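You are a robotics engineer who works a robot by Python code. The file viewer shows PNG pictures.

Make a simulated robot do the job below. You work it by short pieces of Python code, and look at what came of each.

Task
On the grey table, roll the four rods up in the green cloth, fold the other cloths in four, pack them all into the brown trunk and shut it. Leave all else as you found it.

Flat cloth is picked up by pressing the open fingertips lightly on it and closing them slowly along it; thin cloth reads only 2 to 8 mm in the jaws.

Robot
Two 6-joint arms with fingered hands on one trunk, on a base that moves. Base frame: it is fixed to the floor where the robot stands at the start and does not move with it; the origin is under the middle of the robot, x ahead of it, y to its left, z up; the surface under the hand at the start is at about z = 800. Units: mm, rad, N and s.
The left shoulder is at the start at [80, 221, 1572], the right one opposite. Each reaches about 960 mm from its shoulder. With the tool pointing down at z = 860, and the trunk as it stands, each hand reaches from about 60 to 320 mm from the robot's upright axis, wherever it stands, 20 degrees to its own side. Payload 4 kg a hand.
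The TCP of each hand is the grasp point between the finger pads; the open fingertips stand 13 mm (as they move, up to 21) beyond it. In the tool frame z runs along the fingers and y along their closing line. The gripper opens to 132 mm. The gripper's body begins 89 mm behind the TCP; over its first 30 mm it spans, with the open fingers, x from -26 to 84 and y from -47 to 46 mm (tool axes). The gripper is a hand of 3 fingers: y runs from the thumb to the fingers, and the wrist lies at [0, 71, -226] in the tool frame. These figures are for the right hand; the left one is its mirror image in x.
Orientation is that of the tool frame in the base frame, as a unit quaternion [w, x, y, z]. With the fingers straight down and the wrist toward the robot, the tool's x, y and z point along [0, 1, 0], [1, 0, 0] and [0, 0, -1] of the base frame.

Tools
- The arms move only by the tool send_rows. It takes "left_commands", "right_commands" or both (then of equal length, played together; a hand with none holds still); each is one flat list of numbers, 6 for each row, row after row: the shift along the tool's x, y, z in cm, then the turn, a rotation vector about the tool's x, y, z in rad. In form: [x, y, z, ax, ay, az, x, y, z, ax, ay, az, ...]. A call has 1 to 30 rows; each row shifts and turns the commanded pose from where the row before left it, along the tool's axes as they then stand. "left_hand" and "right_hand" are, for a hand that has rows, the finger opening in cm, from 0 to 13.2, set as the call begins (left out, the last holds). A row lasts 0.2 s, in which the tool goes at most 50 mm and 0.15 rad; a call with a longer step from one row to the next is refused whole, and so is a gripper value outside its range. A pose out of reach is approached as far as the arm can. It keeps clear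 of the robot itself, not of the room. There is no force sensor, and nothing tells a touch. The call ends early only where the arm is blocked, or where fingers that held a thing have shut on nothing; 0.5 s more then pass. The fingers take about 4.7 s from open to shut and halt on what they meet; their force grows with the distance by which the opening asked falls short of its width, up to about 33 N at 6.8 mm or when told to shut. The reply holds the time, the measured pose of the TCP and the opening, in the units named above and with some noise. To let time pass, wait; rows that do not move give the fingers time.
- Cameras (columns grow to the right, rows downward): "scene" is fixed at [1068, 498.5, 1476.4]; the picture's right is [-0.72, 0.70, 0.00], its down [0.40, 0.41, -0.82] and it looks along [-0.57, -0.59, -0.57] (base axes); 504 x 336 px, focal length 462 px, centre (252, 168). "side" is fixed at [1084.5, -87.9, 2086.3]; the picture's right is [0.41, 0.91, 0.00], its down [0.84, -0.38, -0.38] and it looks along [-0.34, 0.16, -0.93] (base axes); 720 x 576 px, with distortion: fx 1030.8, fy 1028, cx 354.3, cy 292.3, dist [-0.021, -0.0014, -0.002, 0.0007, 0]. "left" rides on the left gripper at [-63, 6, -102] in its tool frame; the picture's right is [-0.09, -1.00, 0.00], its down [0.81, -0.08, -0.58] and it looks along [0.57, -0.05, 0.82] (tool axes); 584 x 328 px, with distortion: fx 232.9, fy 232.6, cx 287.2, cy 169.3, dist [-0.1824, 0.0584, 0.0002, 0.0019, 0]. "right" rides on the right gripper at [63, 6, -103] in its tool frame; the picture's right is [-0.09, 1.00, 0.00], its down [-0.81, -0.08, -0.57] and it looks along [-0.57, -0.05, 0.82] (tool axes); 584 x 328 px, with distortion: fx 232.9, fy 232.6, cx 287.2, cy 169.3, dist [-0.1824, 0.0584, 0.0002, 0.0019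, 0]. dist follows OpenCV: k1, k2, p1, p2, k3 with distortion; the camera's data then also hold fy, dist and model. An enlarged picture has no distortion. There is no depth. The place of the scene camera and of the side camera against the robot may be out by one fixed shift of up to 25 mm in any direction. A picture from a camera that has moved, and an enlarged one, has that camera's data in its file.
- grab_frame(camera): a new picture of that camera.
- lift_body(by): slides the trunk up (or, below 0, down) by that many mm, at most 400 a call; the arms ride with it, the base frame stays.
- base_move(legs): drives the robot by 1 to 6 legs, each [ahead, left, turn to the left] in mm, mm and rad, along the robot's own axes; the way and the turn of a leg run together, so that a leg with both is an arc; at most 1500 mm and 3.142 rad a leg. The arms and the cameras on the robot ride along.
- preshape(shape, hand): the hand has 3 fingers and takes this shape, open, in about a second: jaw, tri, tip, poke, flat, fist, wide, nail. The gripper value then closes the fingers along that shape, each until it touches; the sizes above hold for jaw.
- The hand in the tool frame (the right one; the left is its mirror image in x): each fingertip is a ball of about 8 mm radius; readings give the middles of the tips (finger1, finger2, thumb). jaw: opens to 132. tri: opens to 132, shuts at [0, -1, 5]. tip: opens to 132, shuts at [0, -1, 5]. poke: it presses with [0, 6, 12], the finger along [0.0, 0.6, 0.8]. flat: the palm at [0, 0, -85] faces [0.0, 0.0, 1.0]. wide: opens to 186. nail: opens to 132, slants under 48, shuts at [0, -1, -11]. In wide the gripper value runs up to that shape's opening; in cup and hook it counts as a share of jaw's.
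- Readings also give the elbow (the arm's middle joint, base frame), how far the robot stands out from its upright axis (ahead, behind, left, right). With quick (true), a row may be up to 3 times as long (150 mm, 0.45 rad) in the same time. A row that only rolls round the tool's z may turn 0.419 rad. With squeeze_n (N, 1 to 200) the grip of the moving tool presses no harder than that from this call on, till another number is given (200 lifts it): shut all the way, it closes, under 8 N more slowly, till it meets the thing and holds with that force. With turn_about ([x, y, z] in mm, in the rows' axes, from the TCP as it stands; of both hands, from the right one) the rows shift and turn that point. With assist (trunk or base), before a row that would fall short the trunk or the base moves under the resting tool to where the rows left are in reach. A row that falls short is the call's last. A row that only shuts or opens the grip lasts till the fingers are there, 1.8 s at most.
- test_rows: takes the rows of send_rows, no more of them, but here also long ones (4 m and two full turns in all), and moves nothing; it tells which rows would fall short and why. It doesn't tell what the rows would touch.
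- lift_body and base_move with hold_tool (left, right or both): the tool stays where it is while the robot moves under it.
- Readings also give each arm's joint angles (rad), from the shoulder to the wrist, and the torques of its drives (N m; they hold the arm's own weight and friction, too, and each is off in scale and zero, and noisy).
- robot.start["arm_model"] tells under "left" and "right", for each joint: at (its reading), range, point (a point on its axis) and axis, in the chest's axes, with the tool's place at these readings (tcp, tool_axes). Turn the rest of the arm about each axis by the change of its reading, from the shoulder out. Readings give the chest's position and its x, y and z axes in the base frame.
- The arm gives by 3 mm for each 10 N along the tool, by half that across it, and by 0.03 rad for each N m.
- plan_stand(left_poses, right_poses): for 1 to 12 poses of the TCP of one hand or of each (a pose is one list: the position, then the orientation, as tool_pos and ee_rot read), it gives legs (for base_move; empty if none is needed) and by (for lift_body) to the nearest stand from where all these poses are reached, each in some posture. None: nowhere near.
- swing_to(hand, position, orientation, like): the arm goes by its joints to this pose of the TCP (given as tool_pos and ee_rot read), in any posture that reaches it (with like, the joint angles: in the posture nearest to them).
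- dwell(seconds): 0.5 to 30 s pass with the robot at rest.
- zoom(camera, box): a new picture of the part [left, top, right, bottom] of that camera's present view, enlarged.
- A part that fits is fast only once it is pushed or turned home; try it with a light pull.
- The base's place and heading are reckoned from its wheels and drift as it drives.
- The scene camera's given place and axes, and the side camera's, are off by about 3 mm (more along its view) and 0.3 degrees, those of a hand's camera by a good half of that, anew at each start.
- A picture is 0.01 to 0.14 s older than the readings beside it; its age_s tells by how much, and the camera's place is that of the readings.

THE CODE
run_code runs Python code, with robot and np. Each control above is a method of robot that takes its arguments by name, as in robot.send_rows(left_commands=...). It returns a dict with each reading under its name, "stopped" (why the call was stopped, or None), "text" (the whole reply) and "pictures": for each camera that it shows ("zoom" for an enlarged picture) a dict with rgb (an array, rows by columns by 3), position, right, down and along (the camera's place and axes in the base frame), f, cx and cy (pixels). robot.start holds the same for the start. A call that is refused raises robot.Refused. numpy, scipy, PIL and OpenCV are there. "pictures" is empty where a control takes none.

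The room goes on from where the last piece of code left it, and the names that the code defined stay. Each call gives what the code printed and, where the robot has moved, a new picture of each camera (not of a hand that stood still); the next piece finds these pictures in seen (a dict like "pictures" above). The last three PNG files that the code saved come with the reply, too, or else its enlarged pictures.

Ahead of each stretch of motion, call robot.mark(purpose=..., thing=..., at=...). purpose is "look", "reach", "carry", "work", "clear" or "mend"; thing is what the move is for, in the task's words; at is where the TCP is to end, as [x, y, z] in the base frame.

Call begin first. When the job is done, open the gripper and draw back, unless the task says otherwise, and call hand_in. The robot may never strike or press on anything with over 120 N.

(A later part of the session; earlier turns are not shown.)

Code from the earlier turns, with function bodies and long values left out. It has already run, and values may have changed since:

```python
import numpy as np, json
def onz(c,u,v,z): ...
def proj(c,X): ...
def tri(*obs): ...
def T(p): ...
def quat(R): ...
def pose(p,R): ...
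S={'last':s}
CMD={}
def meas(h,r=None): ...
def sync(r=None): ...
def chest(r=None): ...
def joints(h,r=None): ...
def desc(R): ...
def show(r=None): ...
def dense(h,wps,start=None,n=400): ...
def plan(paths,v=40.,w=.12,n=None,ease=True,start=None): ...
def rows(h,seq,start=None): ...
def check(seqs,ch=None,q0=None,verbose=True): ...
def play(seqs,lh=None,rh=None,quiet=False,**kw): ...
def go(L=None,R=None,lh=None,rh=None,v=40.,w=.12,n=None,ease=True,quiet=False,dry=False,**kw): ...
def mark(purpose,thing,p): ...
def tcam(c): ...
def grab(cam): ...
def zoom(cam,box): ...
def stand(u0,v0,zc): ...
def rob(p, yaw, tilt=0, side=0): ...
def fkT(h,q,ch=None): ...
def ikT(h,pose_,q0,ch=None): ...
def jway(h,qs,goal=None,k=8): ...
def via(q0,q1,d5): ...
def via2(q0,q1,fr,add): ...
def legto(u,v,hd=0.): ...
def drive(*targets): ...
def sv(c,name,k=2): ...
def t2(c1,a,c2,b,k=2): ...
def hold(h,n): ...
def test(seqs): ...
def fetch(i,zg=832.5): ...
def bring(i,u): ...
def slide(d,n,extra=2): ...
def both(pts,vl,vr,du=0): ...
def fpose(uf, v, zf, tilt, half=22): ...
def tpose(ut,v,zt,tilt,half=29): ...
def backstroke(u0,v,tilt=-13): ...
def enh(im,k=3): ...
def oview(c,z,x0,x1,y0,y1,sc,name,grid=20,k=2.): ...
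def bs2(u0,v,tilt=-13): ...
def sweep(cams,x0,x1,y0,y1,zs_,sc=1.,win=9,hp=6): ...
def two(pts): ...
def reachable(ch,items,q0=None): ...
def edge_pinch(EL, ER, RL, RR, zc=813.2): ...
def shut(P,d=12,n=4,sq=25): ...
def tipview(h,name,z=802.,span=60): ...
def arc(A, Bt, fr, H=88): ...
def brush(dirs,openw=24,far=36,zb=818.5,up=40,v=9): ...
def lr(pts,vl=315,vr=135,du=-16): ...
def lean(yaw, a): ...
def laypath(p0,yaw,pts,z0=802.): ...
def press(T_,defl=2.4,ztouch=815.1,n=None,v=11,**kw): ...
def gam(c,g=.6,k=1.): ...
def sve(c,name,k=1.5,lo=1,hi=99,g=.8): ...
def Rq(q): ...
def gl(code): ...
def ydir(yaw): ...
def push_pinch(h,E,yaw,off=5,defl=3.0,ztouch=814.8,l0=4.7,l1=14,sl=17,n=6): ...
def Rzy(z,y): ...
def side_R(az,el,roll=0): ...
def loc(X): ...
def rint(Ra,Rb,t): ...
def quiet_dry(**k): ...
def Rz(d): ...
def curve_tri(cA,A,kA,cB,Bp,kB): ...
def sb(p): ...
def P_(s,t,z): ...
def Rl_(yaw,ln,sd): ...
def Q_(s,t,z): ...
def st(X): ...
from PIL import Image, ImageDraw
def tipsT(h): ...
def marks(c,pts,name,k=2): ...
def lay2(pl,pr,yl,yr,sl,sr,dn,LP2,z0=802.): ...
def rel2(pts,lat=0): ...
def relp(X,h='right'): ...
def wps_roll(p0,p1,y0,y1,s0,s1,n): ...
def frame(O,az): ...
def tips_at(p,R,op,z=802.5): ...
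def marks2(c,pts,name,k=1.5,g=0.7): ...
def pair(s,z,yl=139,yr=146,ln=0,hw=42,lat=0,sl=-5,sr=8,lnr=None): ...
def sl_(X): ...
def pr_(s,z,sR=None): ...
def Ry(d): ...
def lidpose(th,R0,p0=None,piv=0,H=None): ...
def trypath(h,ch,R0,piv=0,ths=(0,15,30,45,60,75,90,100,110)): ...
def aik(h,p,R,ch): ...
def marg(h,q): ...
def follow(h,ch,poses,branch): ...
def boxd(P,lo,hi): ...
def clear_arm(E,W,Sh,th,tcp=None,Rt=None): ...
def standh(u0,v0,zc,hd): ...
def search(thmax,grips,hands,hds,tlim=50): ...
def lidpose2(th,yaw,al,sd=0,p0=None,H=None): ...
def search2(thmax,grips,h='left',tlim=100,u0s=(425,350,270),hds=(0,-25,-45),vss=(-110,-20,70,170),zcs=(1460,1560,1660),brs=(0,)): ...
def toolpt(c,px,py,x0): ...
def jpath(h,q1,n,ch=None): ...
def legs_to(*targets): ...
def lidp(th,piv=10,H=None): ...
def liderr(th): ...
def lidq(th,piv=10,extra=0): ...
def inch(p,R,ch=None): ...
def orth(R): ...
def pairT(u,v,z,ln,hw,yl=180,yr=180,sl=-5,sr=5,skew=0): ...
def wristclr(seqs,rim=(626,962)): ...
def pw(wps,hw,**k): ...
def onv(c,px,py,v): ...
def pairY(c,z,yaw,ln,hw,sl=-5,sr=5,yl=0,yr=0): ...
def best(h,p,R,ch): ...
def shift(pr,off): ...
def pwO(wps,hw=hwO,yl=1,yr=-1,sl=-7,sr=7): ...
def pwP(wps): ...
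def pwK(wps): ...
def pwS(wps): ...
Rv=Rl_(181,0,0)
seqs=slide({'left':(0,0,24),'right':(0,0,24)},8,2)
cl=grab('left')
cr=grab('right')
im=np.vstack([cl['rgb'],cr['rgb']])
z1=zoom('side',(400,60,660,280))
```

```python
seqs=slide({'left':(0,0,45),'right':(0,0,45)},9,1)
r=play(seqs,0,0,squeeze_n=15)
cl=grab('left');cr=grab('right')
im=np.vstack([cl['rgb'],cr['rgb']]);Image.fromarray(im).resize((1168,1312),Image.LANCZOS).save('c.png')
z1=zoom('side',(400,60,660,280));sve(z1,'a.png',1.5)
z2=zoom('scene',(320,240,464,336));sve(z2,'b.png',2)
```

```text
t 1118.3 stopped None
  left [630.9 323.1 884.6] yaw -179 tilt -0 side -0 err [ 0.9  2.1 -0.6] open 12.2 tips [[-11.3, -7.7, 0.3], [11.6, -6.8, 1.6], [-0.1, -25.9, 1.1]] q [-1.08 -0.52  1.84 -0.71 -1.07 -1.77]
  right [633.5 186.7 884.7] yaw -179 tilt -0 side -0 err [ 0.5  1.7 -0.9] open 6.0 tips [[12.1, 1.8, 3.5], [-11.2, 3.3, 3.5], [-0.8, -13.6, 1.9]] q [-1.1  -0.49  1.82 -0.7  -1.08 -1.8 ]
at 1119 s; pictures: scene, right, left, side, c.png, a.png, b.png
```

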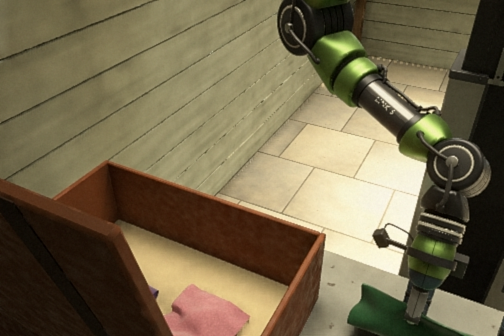

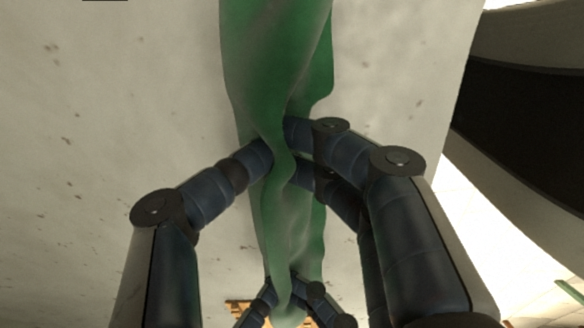

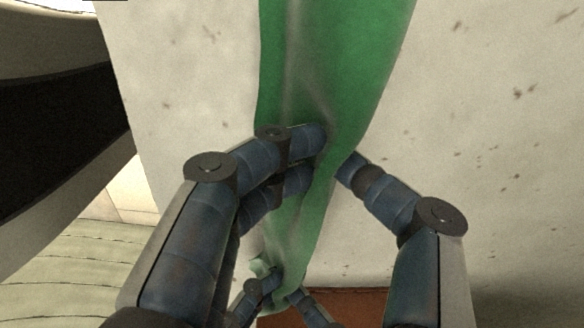

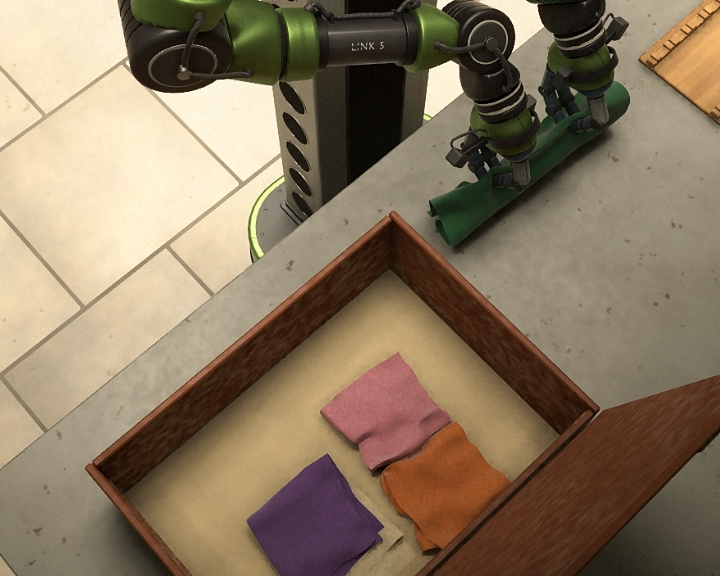

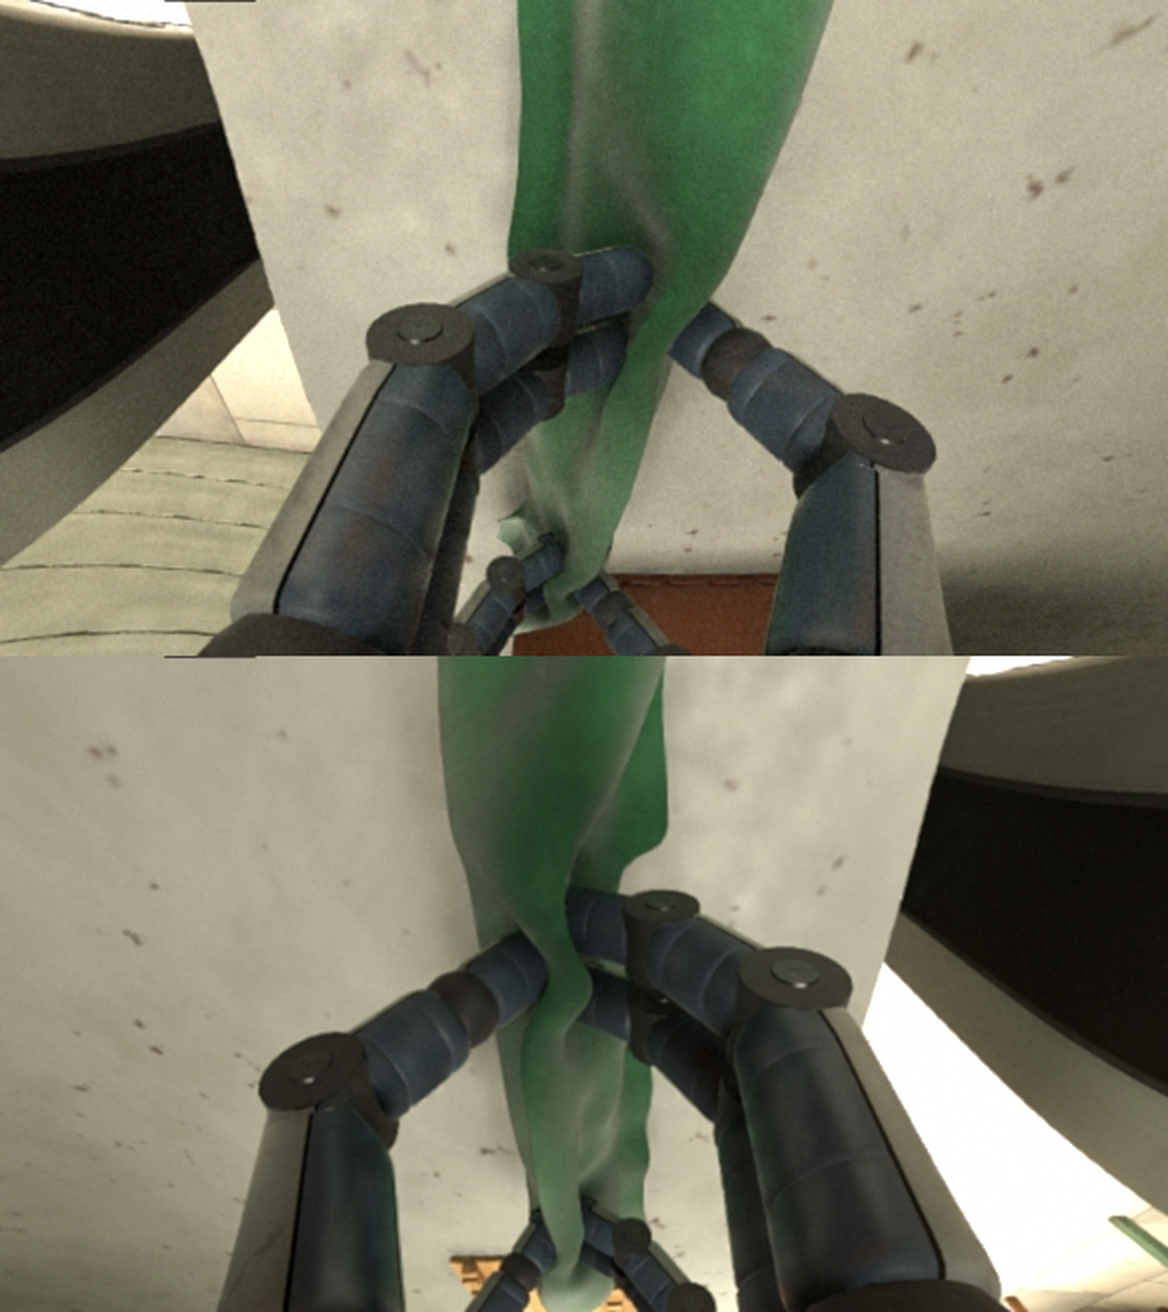

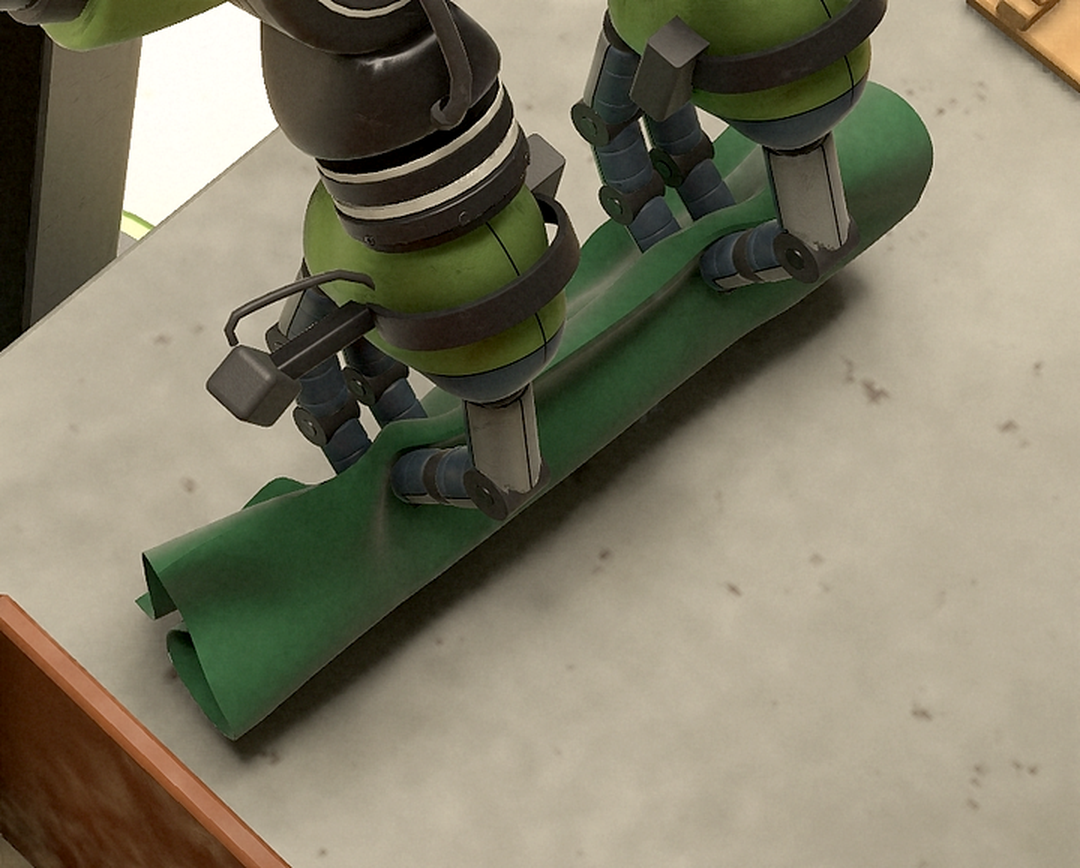

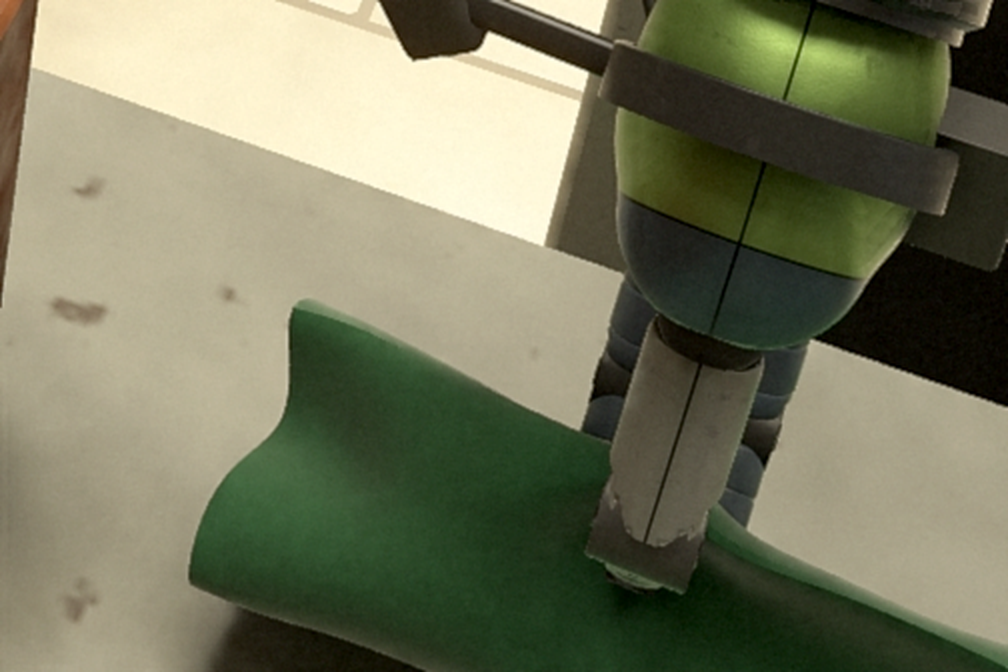

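```python
print(tri((z1,233/1.5,738/1.5),(z2,192/2,580/2)))
print(tri((z1,145/1.5,553/1.5),(z2,297/2,302/2)))
for h in ('left','right'):
    print(h,tipsT(h).round(0))
    print(S['last'][h+'_torques'] if h+'_torques' in S['last'] else [k for k in S['last'] if h in k])
z3=zoom('side',(420,175,500,255));sve(z3,'a.png',1.5)
z4=zoom('left',(230,230,350,328));sve(z4,'b.png',1.8)
z5=zoom('right',(230,230,350,328));sve(z5,'c.png',1.8)
```

```text
(array([672.9,  61.5, 839.6]), [4.3, 4.3])
(array([619.6,  66.7, 886.3]), [7.2, 7.2])
left [[638. 335. 884.]
 [638. 312. 883.]
 [657. 324. 883.]]
['left_tool_pos', 'left_ee_rot', 'left_opening', 'left_shape', 'left_fingertips', 'left_joint angles', 'left_joint torques', 'left_elbow', "left joints allow a turn about the tool's z of", 'trunk travel left (down, up)']
right [[632. 175. 881.]
 [630. 198. 881.]
 [647. 188. 883.]]
['right_tool_pos', 'right_ee_rot', 'right_opening', 'right_shape', 'right_fingertips', 'right_joint angles', 'right_joint torques', 'right_elbow', "right joints allow a turn about the tool's z of"]
at 1119 s; pictures: a.png, b.png, c.png
```

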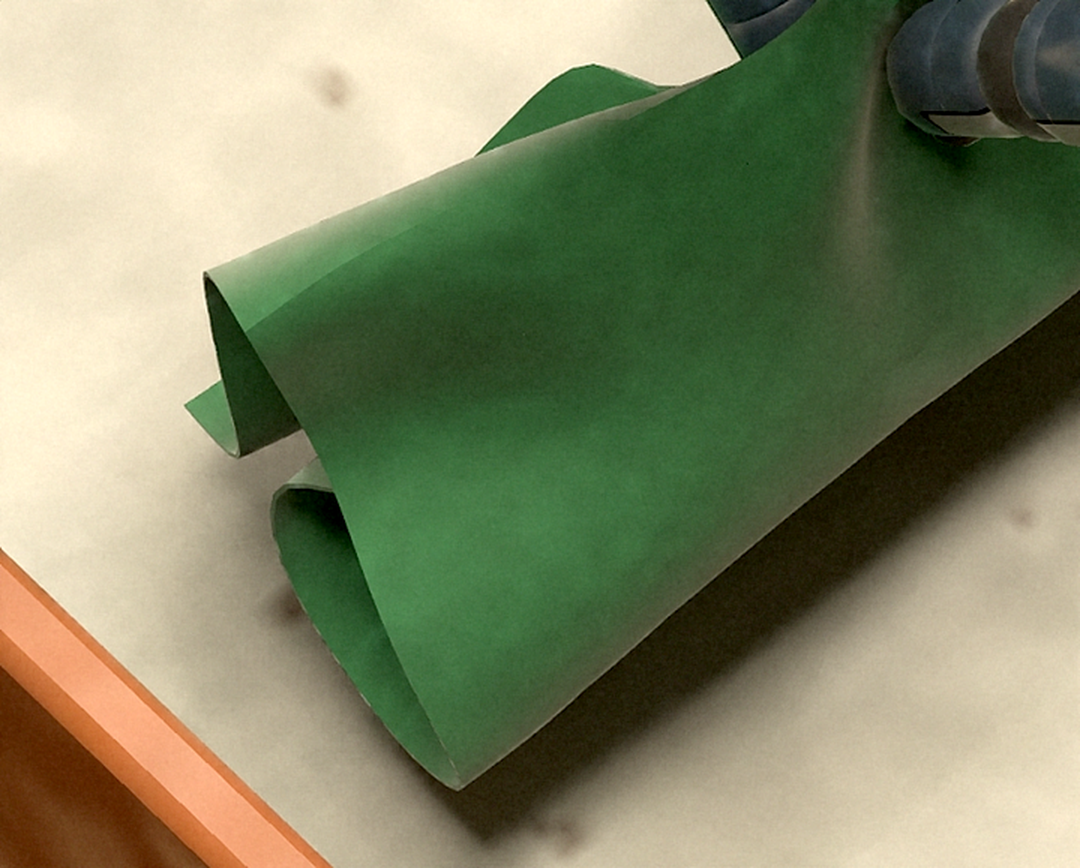

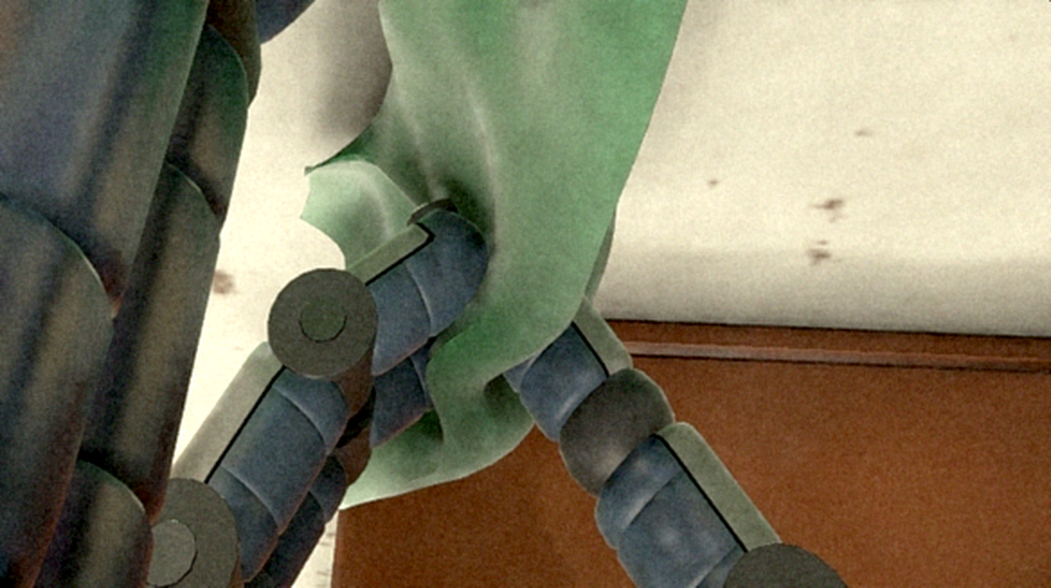

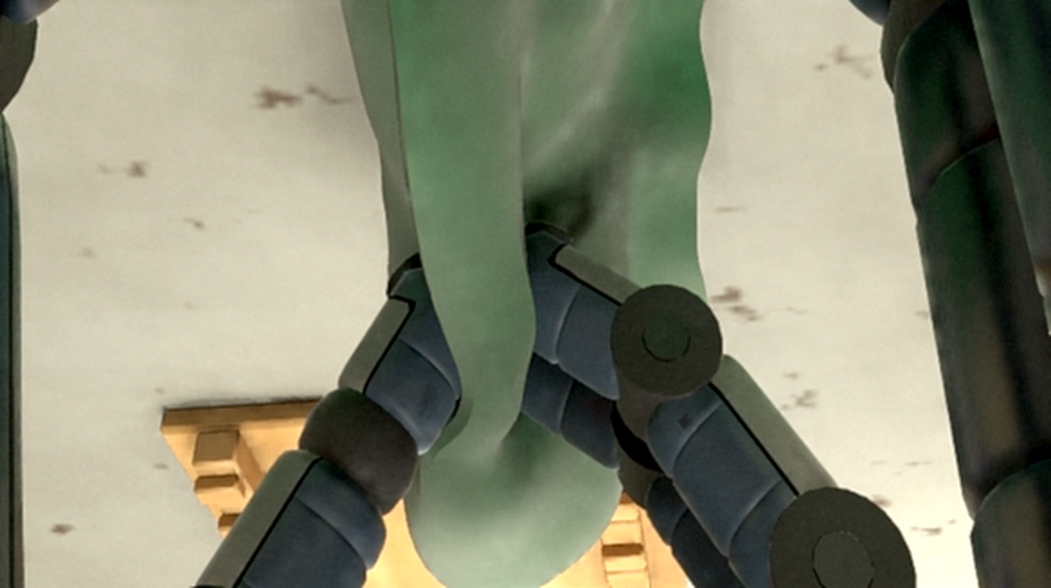

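```python
zA=zoom('side',(400,60,660,280)); clA=grab('left'); crA=grab('right')
seqs=slide({'left':(0,0,25),'right':(0,0,25)},5,1)
r=play(seqs,0,0,squeeze_n=15)
zB=zoom('side',(400,60,660,280)); clB=grab('left'); crB=grab('right')
def gm(c):
    a=c['rgb'].astype(int);return (a[...,1]>a[...,0]+12)&(a[...,1]>a[...,2]+8)
ims=[]
for A_,B_ in ((clA,clB),(crA,crB)):
    im=B_['rgb'].copy();a=gm(A_);b=gm(B_);im[a&~b]=(255,0,0);im[b&~a]=(0,0,255);ims.append(im)
Image.fromarray(np.vstack(ims)).resize((1168,1312),Image.NEAREST).save('c.png')
sve(zB,'a.png',1.5)
for X in ((672.9,61.5,839.6),(672.9,61.5,864.6),(619.6,66.7,886.3),(619.6,66.7,911.3)): print(proj(zB,X)*1.5)
```

```text
t 1120.2 stopped None
  left [630.8 323.5 909.4] yaw -179 tilt -0 side -0 err [ 0.8  2.5 -0.8] open 12.2 tips [[-11.3, -7.7, 0.3], [11.6, -6.8, 1.6], [-0.1, -25.9, 1.1]] q [-1.08 -0.55  1.92 -0.69 -1.12 -1.82]
  right [633.2 187.  910. ] yaw -179 tilt -0 side -0 err [ 0.2  2.  -0.6] open 6.0 tips [[12.1, 1.8, 3.5], [-11.2, 3.3, 3.5], [-0.8, -13.6, 1.9]] q [-1.1  -0.51  1.91 -0.68 -1.13 -1.84]
[[232.5886848  750.48966766]]
[[239.19137118 719.23482396]]
[[143.18576309 574.29402878]]
[[148.3549275  539.30541888]]
at 1120 s; pictures: scene, right, left, side, c.png, a.png
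```

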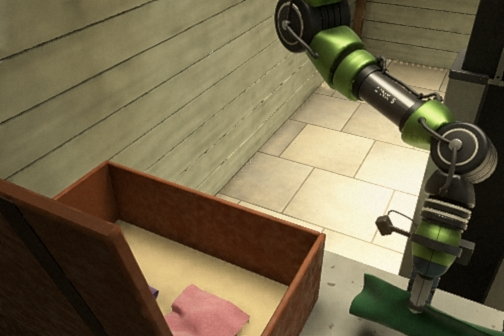

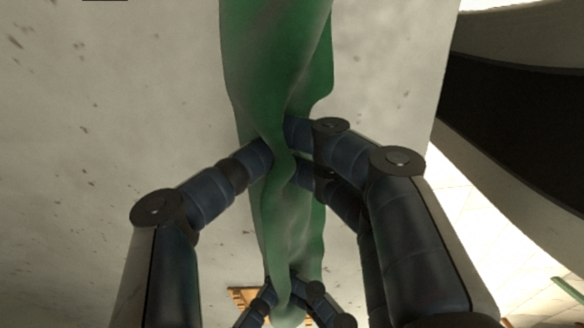

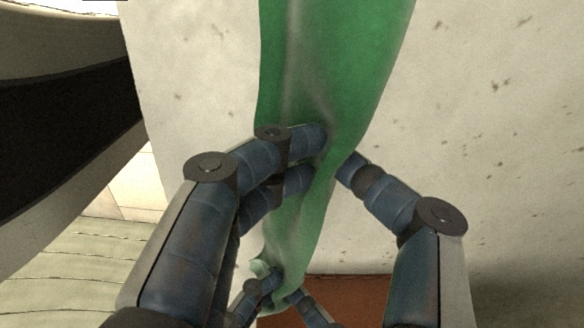

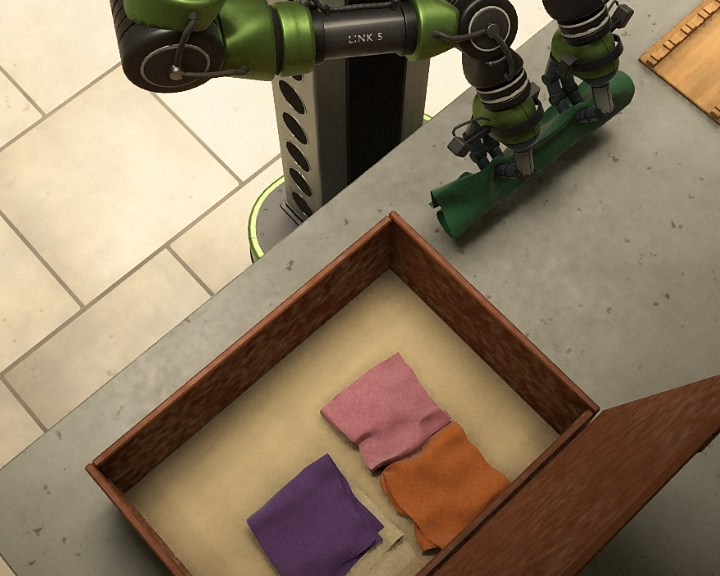

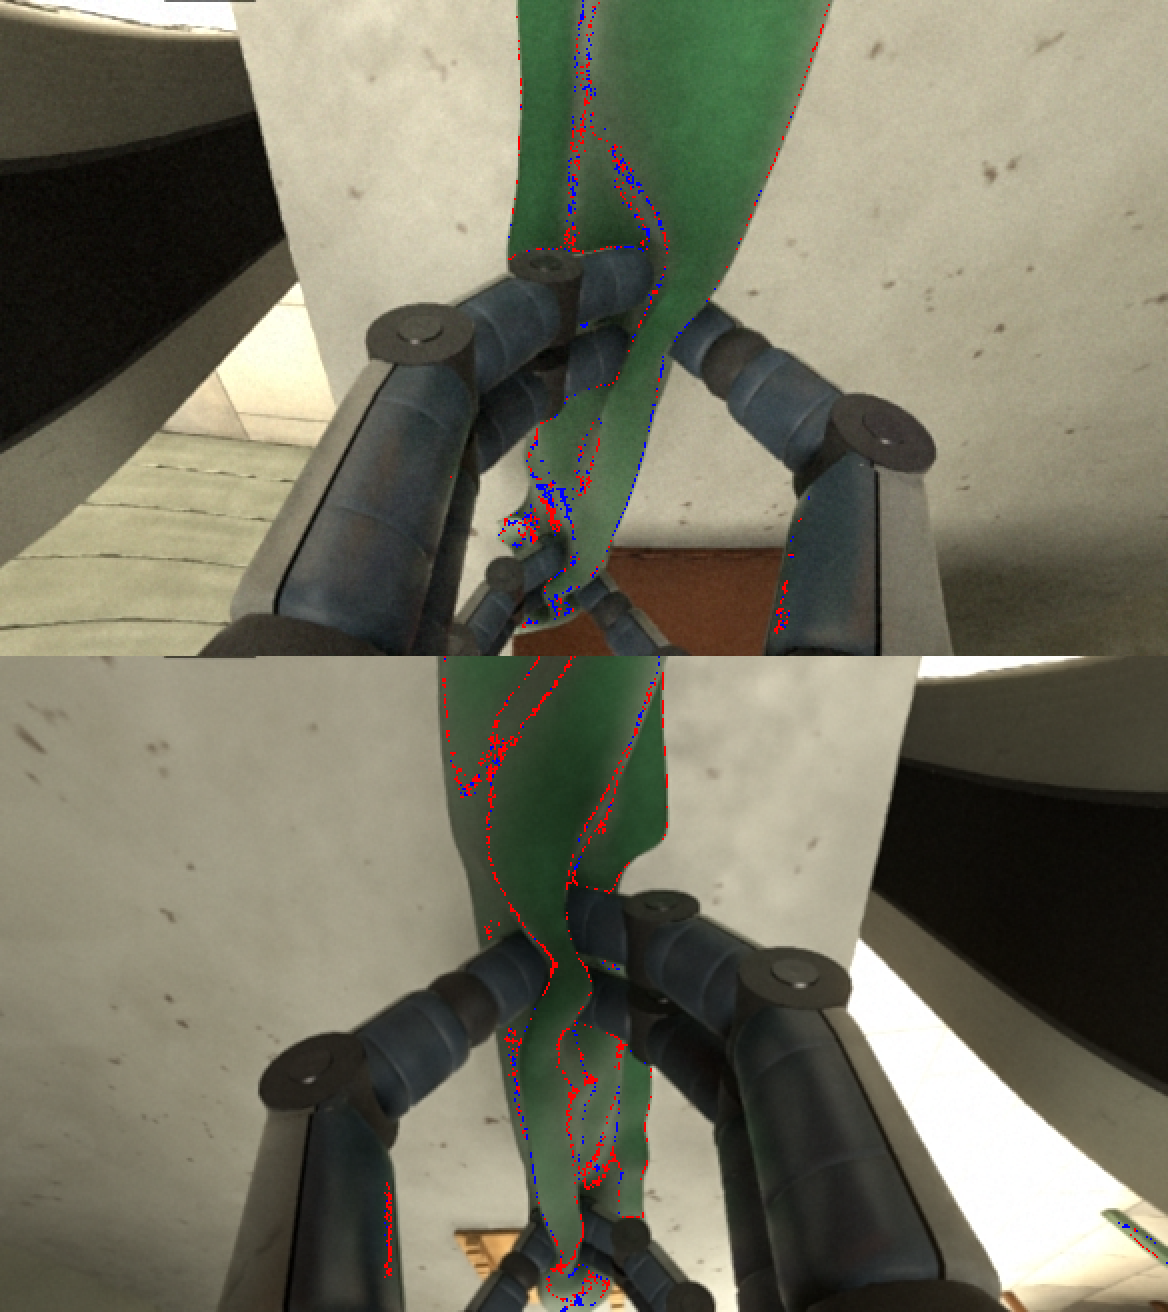

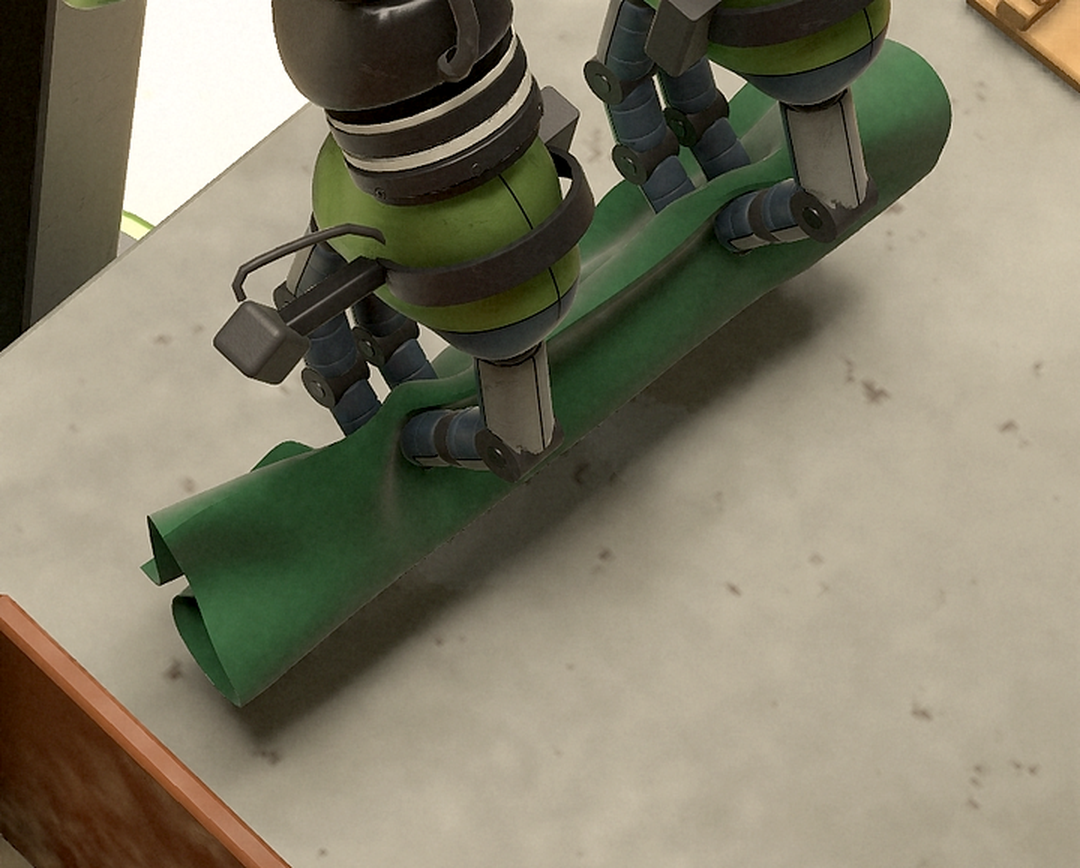

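```python
print({k:v for k,v in S['last'].items() if 'stand' in k or 'elbow' in k or 'heading' in k})
for h in ('left','right'): print(h,T(np.array(S['last'][h+'_elbow'])).round(0))
pl,pr=CMD['left'][0].copy(),CMD['right'][0].copy()
paths={'left':[(pl+[12,-2,75],Rv),(pl+[65,-8,140],Rv)],'right':[(pr+[12,-2,75],Rv),(pr+[65,-8,140],Rv)]}
seqs=plan(paths,v=14)
q=check(seqs);test(seqs)
ch=chest()
for h in ('left','right'):
    print(h,best(h,*seqs[h][-1],ch)[2].round(0))
```

```text
{'left_elbow': [196.0, 707.0, 1239.0], 'right_elbow': [426.0, 25.0, 1233.0], 'robot x, y, heading': [300.9, 361.3, 0.306], 'stands out': [300.0, 290.0, 440.0, 430.0]}
left [ 405.  612. 1239.]
right [ 413. -108. 1233.]
left 14 rows; ik err 0.0 margins [0.8  0.59 0.29 2.18 0.65 0.69] max dq 0.05 end [-0.82 -0.44  2.27 -0.51 -1.35 -2.32]
right 14 rows; ik err 0.0 margins [0.79 0.61 0.28 2.19 0.69 0.62] max dq 0.06 end [-0.78 -0.45  2.28 -0.47 -1.32 -2.38]
every row is in reach
left [ 391.  559. 1223.]
right [ 385.  -63. 1225.]
at 1120 s; pictures: scene, side
```

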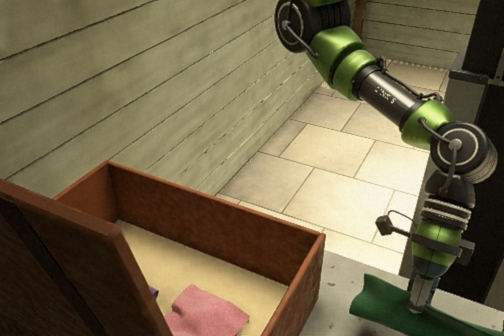

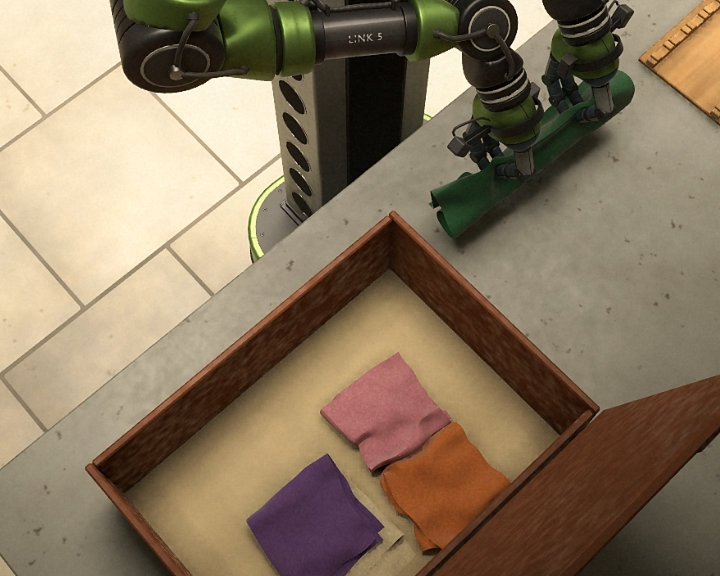

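```python
cs=grab('scene')
for px,py in ((480/2.2,425/2.2),(600/2.2,298/2.2),(740/2.2,150/2.2)):
    print(onz(cs,px,py,0).round(0))
```

```text
[-426. -903.    0.]
[-1089.  -908.     0.]
[-2299.  -918.    -0.]
at 1120 s; pictures: none, as the robot has not moved
```

```python
cl=grab('left')
for px,py in ((175/2,428/2),(330/2,440/2)):
    print(onz(cl,px,py,0).round(0))
marks(cl,[(u_,-905,0) for u_ in range(-200,600,100)]+[(u_,-590,0) for u_ in range(-200,600,100)],'a.png')
```

```text
[-697. -882.    0.]
[ -77. -837.    0.]
at 1120 s; pictures: a.png
```

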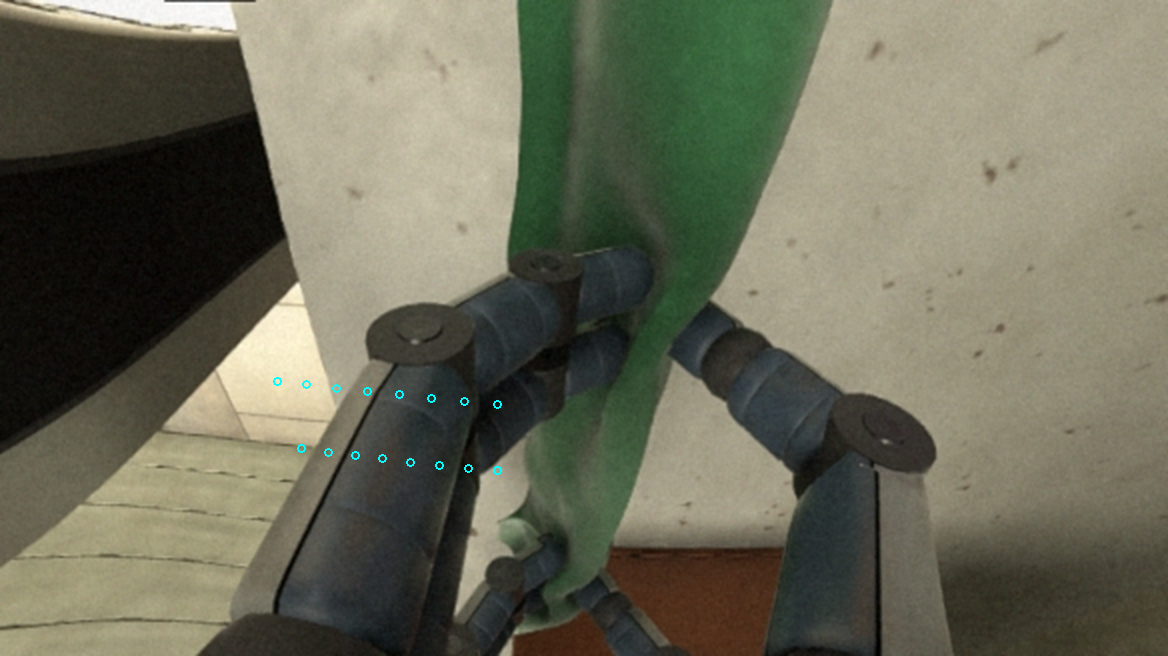

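```python
mark('carry','green roll',(705,-200,1050))
r=play(seqs,0,0,squeeze_n=15)
zB=zoom('side',(400,0,700,280));sve(zB,'a.png',1.3)
z2=zoom('scene',(320,180,504,320));sve(z2,'b.png',2)
```

```text
t 1123.7 stopped None
  left [ 695.1  315.5 1049.7] yaw -179 tilt -0 side -0 err [ 0.1  2.5 -0.5] open 12.2 tips [[-11.3, -7.7, 0.3], [11.6, -6.8, 1.6], [-0.1, -25.9, 1.1]] q [-0.82 -0.46  2.28 -0.51 -1.35 -2.31]
  right [ 698.   178.8 1049.8] yaw -179 tilt -0 side -0 err [ 0.   1.8 -0.8] open 6.0 tips [[12.1, 1.8, 3.5], [-11.2, 3.3, 3.5], [-0.8, -13.6, 1.9]] q [-0.8  -0.45  2.28 -0.49 -1.33 -2.36]
at 1124 s; pictures: scene, right, left, side, a.png, b.png
```

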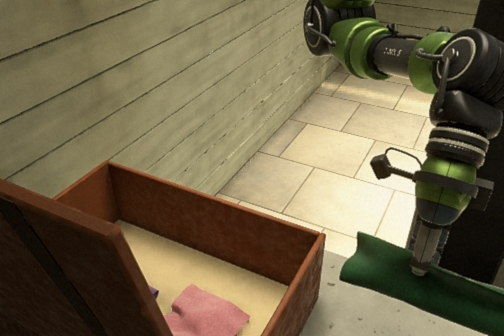

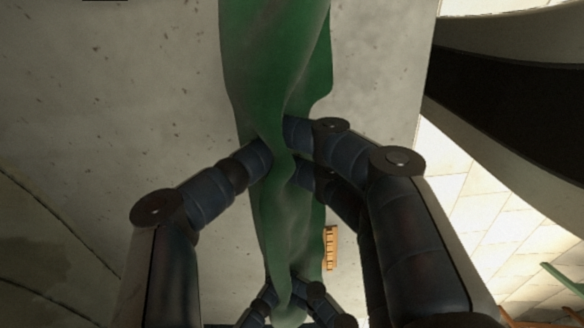

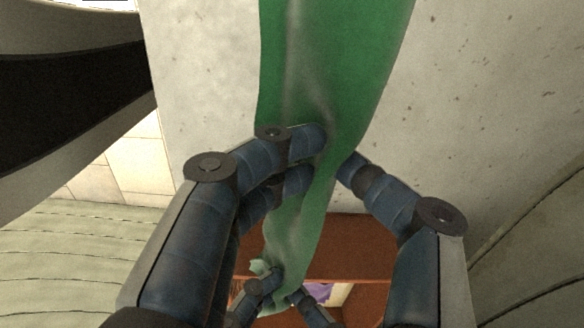

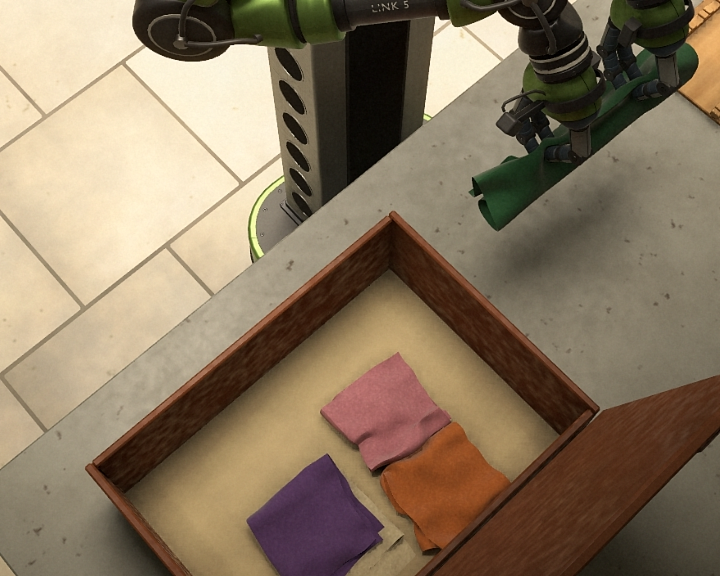

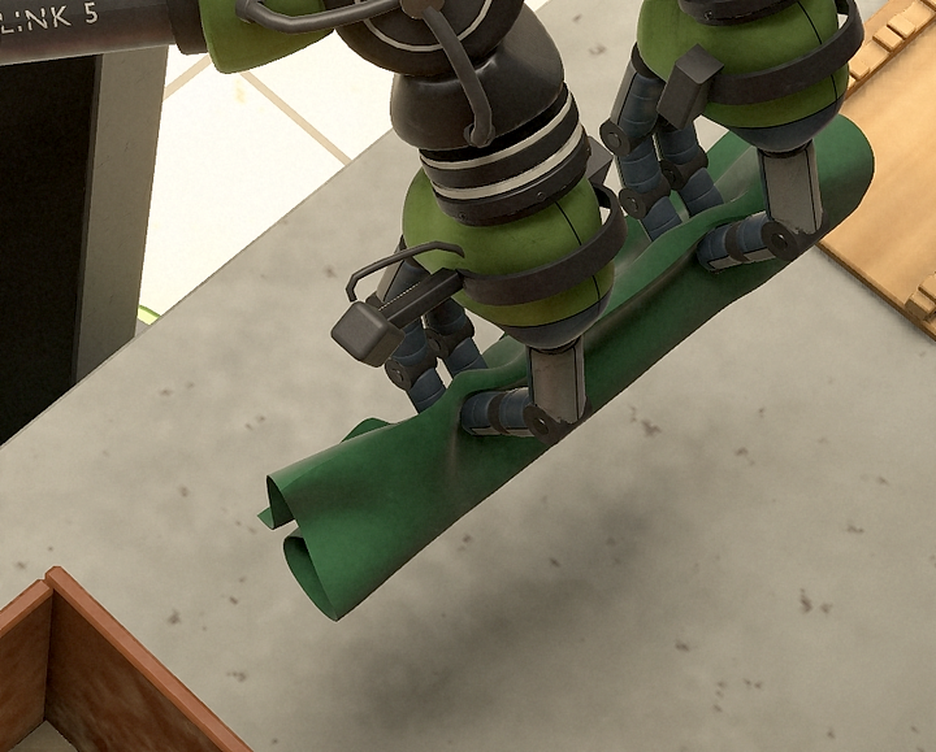

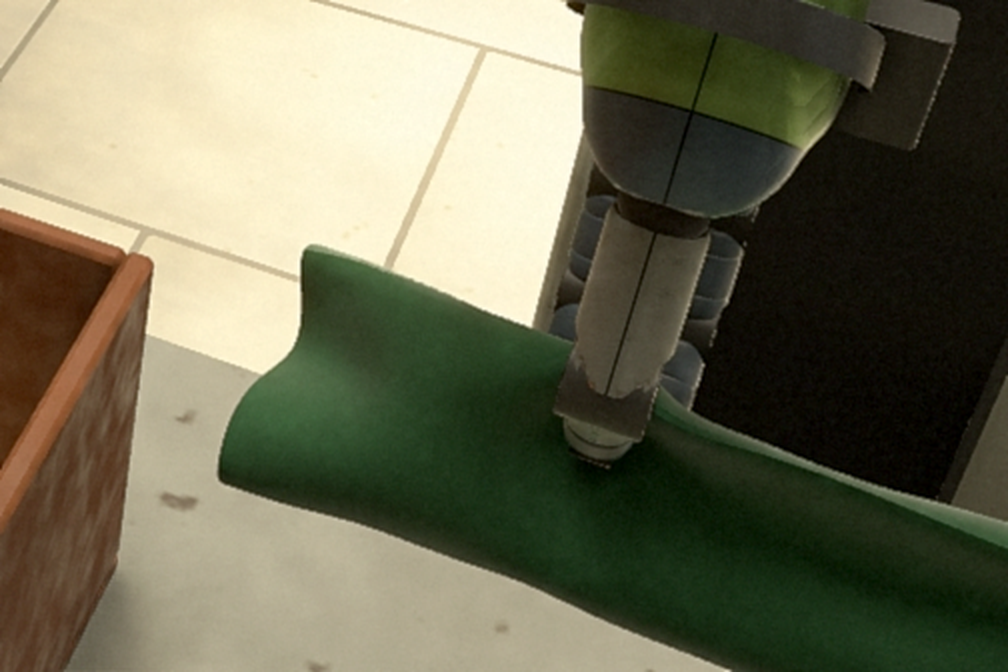

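```python
r=robot.base_move(legs=legs_to((405,-214,0)));sync(r);show()
print(S['last']['robot x, y, heading'],T(np.array(list(S['last']['robot x, y, heading'][:2])+[0])))
cl=grab('left');cr=grab('right');cd=grab('side');cs=grab('scene')
im=np.vstack([cl['rgb'],cr['rgb']]);Image.fromarray(im).resize((1168,1312),Image.LANCZOS).save('c.png')
sv(cd,'a.png',1.6);sv(cs,'b.png',2.2)
```

```text
t 1126.9 stopped None
  left [ 706.4 -148.1 1049.3] yaw -178 tilt -0 side -0 err [0. 0. 0.] open 12.2 tips [[-11.3, -7.7, 0.3], [11.6, -6.8, 1.6], [-0.1, -25.9, 1.1]] q [-0.82 -0.45  2.28 -0.51 -1.35 -2.31]
  right [ 710.8 -284.7 1050. ] yaw -178 tilt -0 side -0 err [0. 0. 0.] open 6.0 tips [[12.1, 1.8, 3.5], [-11.2, 3.3, 3.5], [-0.8, -13.6, 1.9]] q [-0.8  -0.45  2.28 -0.49 -1.33 -2.36]
[458.8, -83.4, 0.331] [ 410.57271235 -221.09511048    0.        ]
at 1127 s; pictures: scene, right, left, side, c.png, a.png, b.png
```

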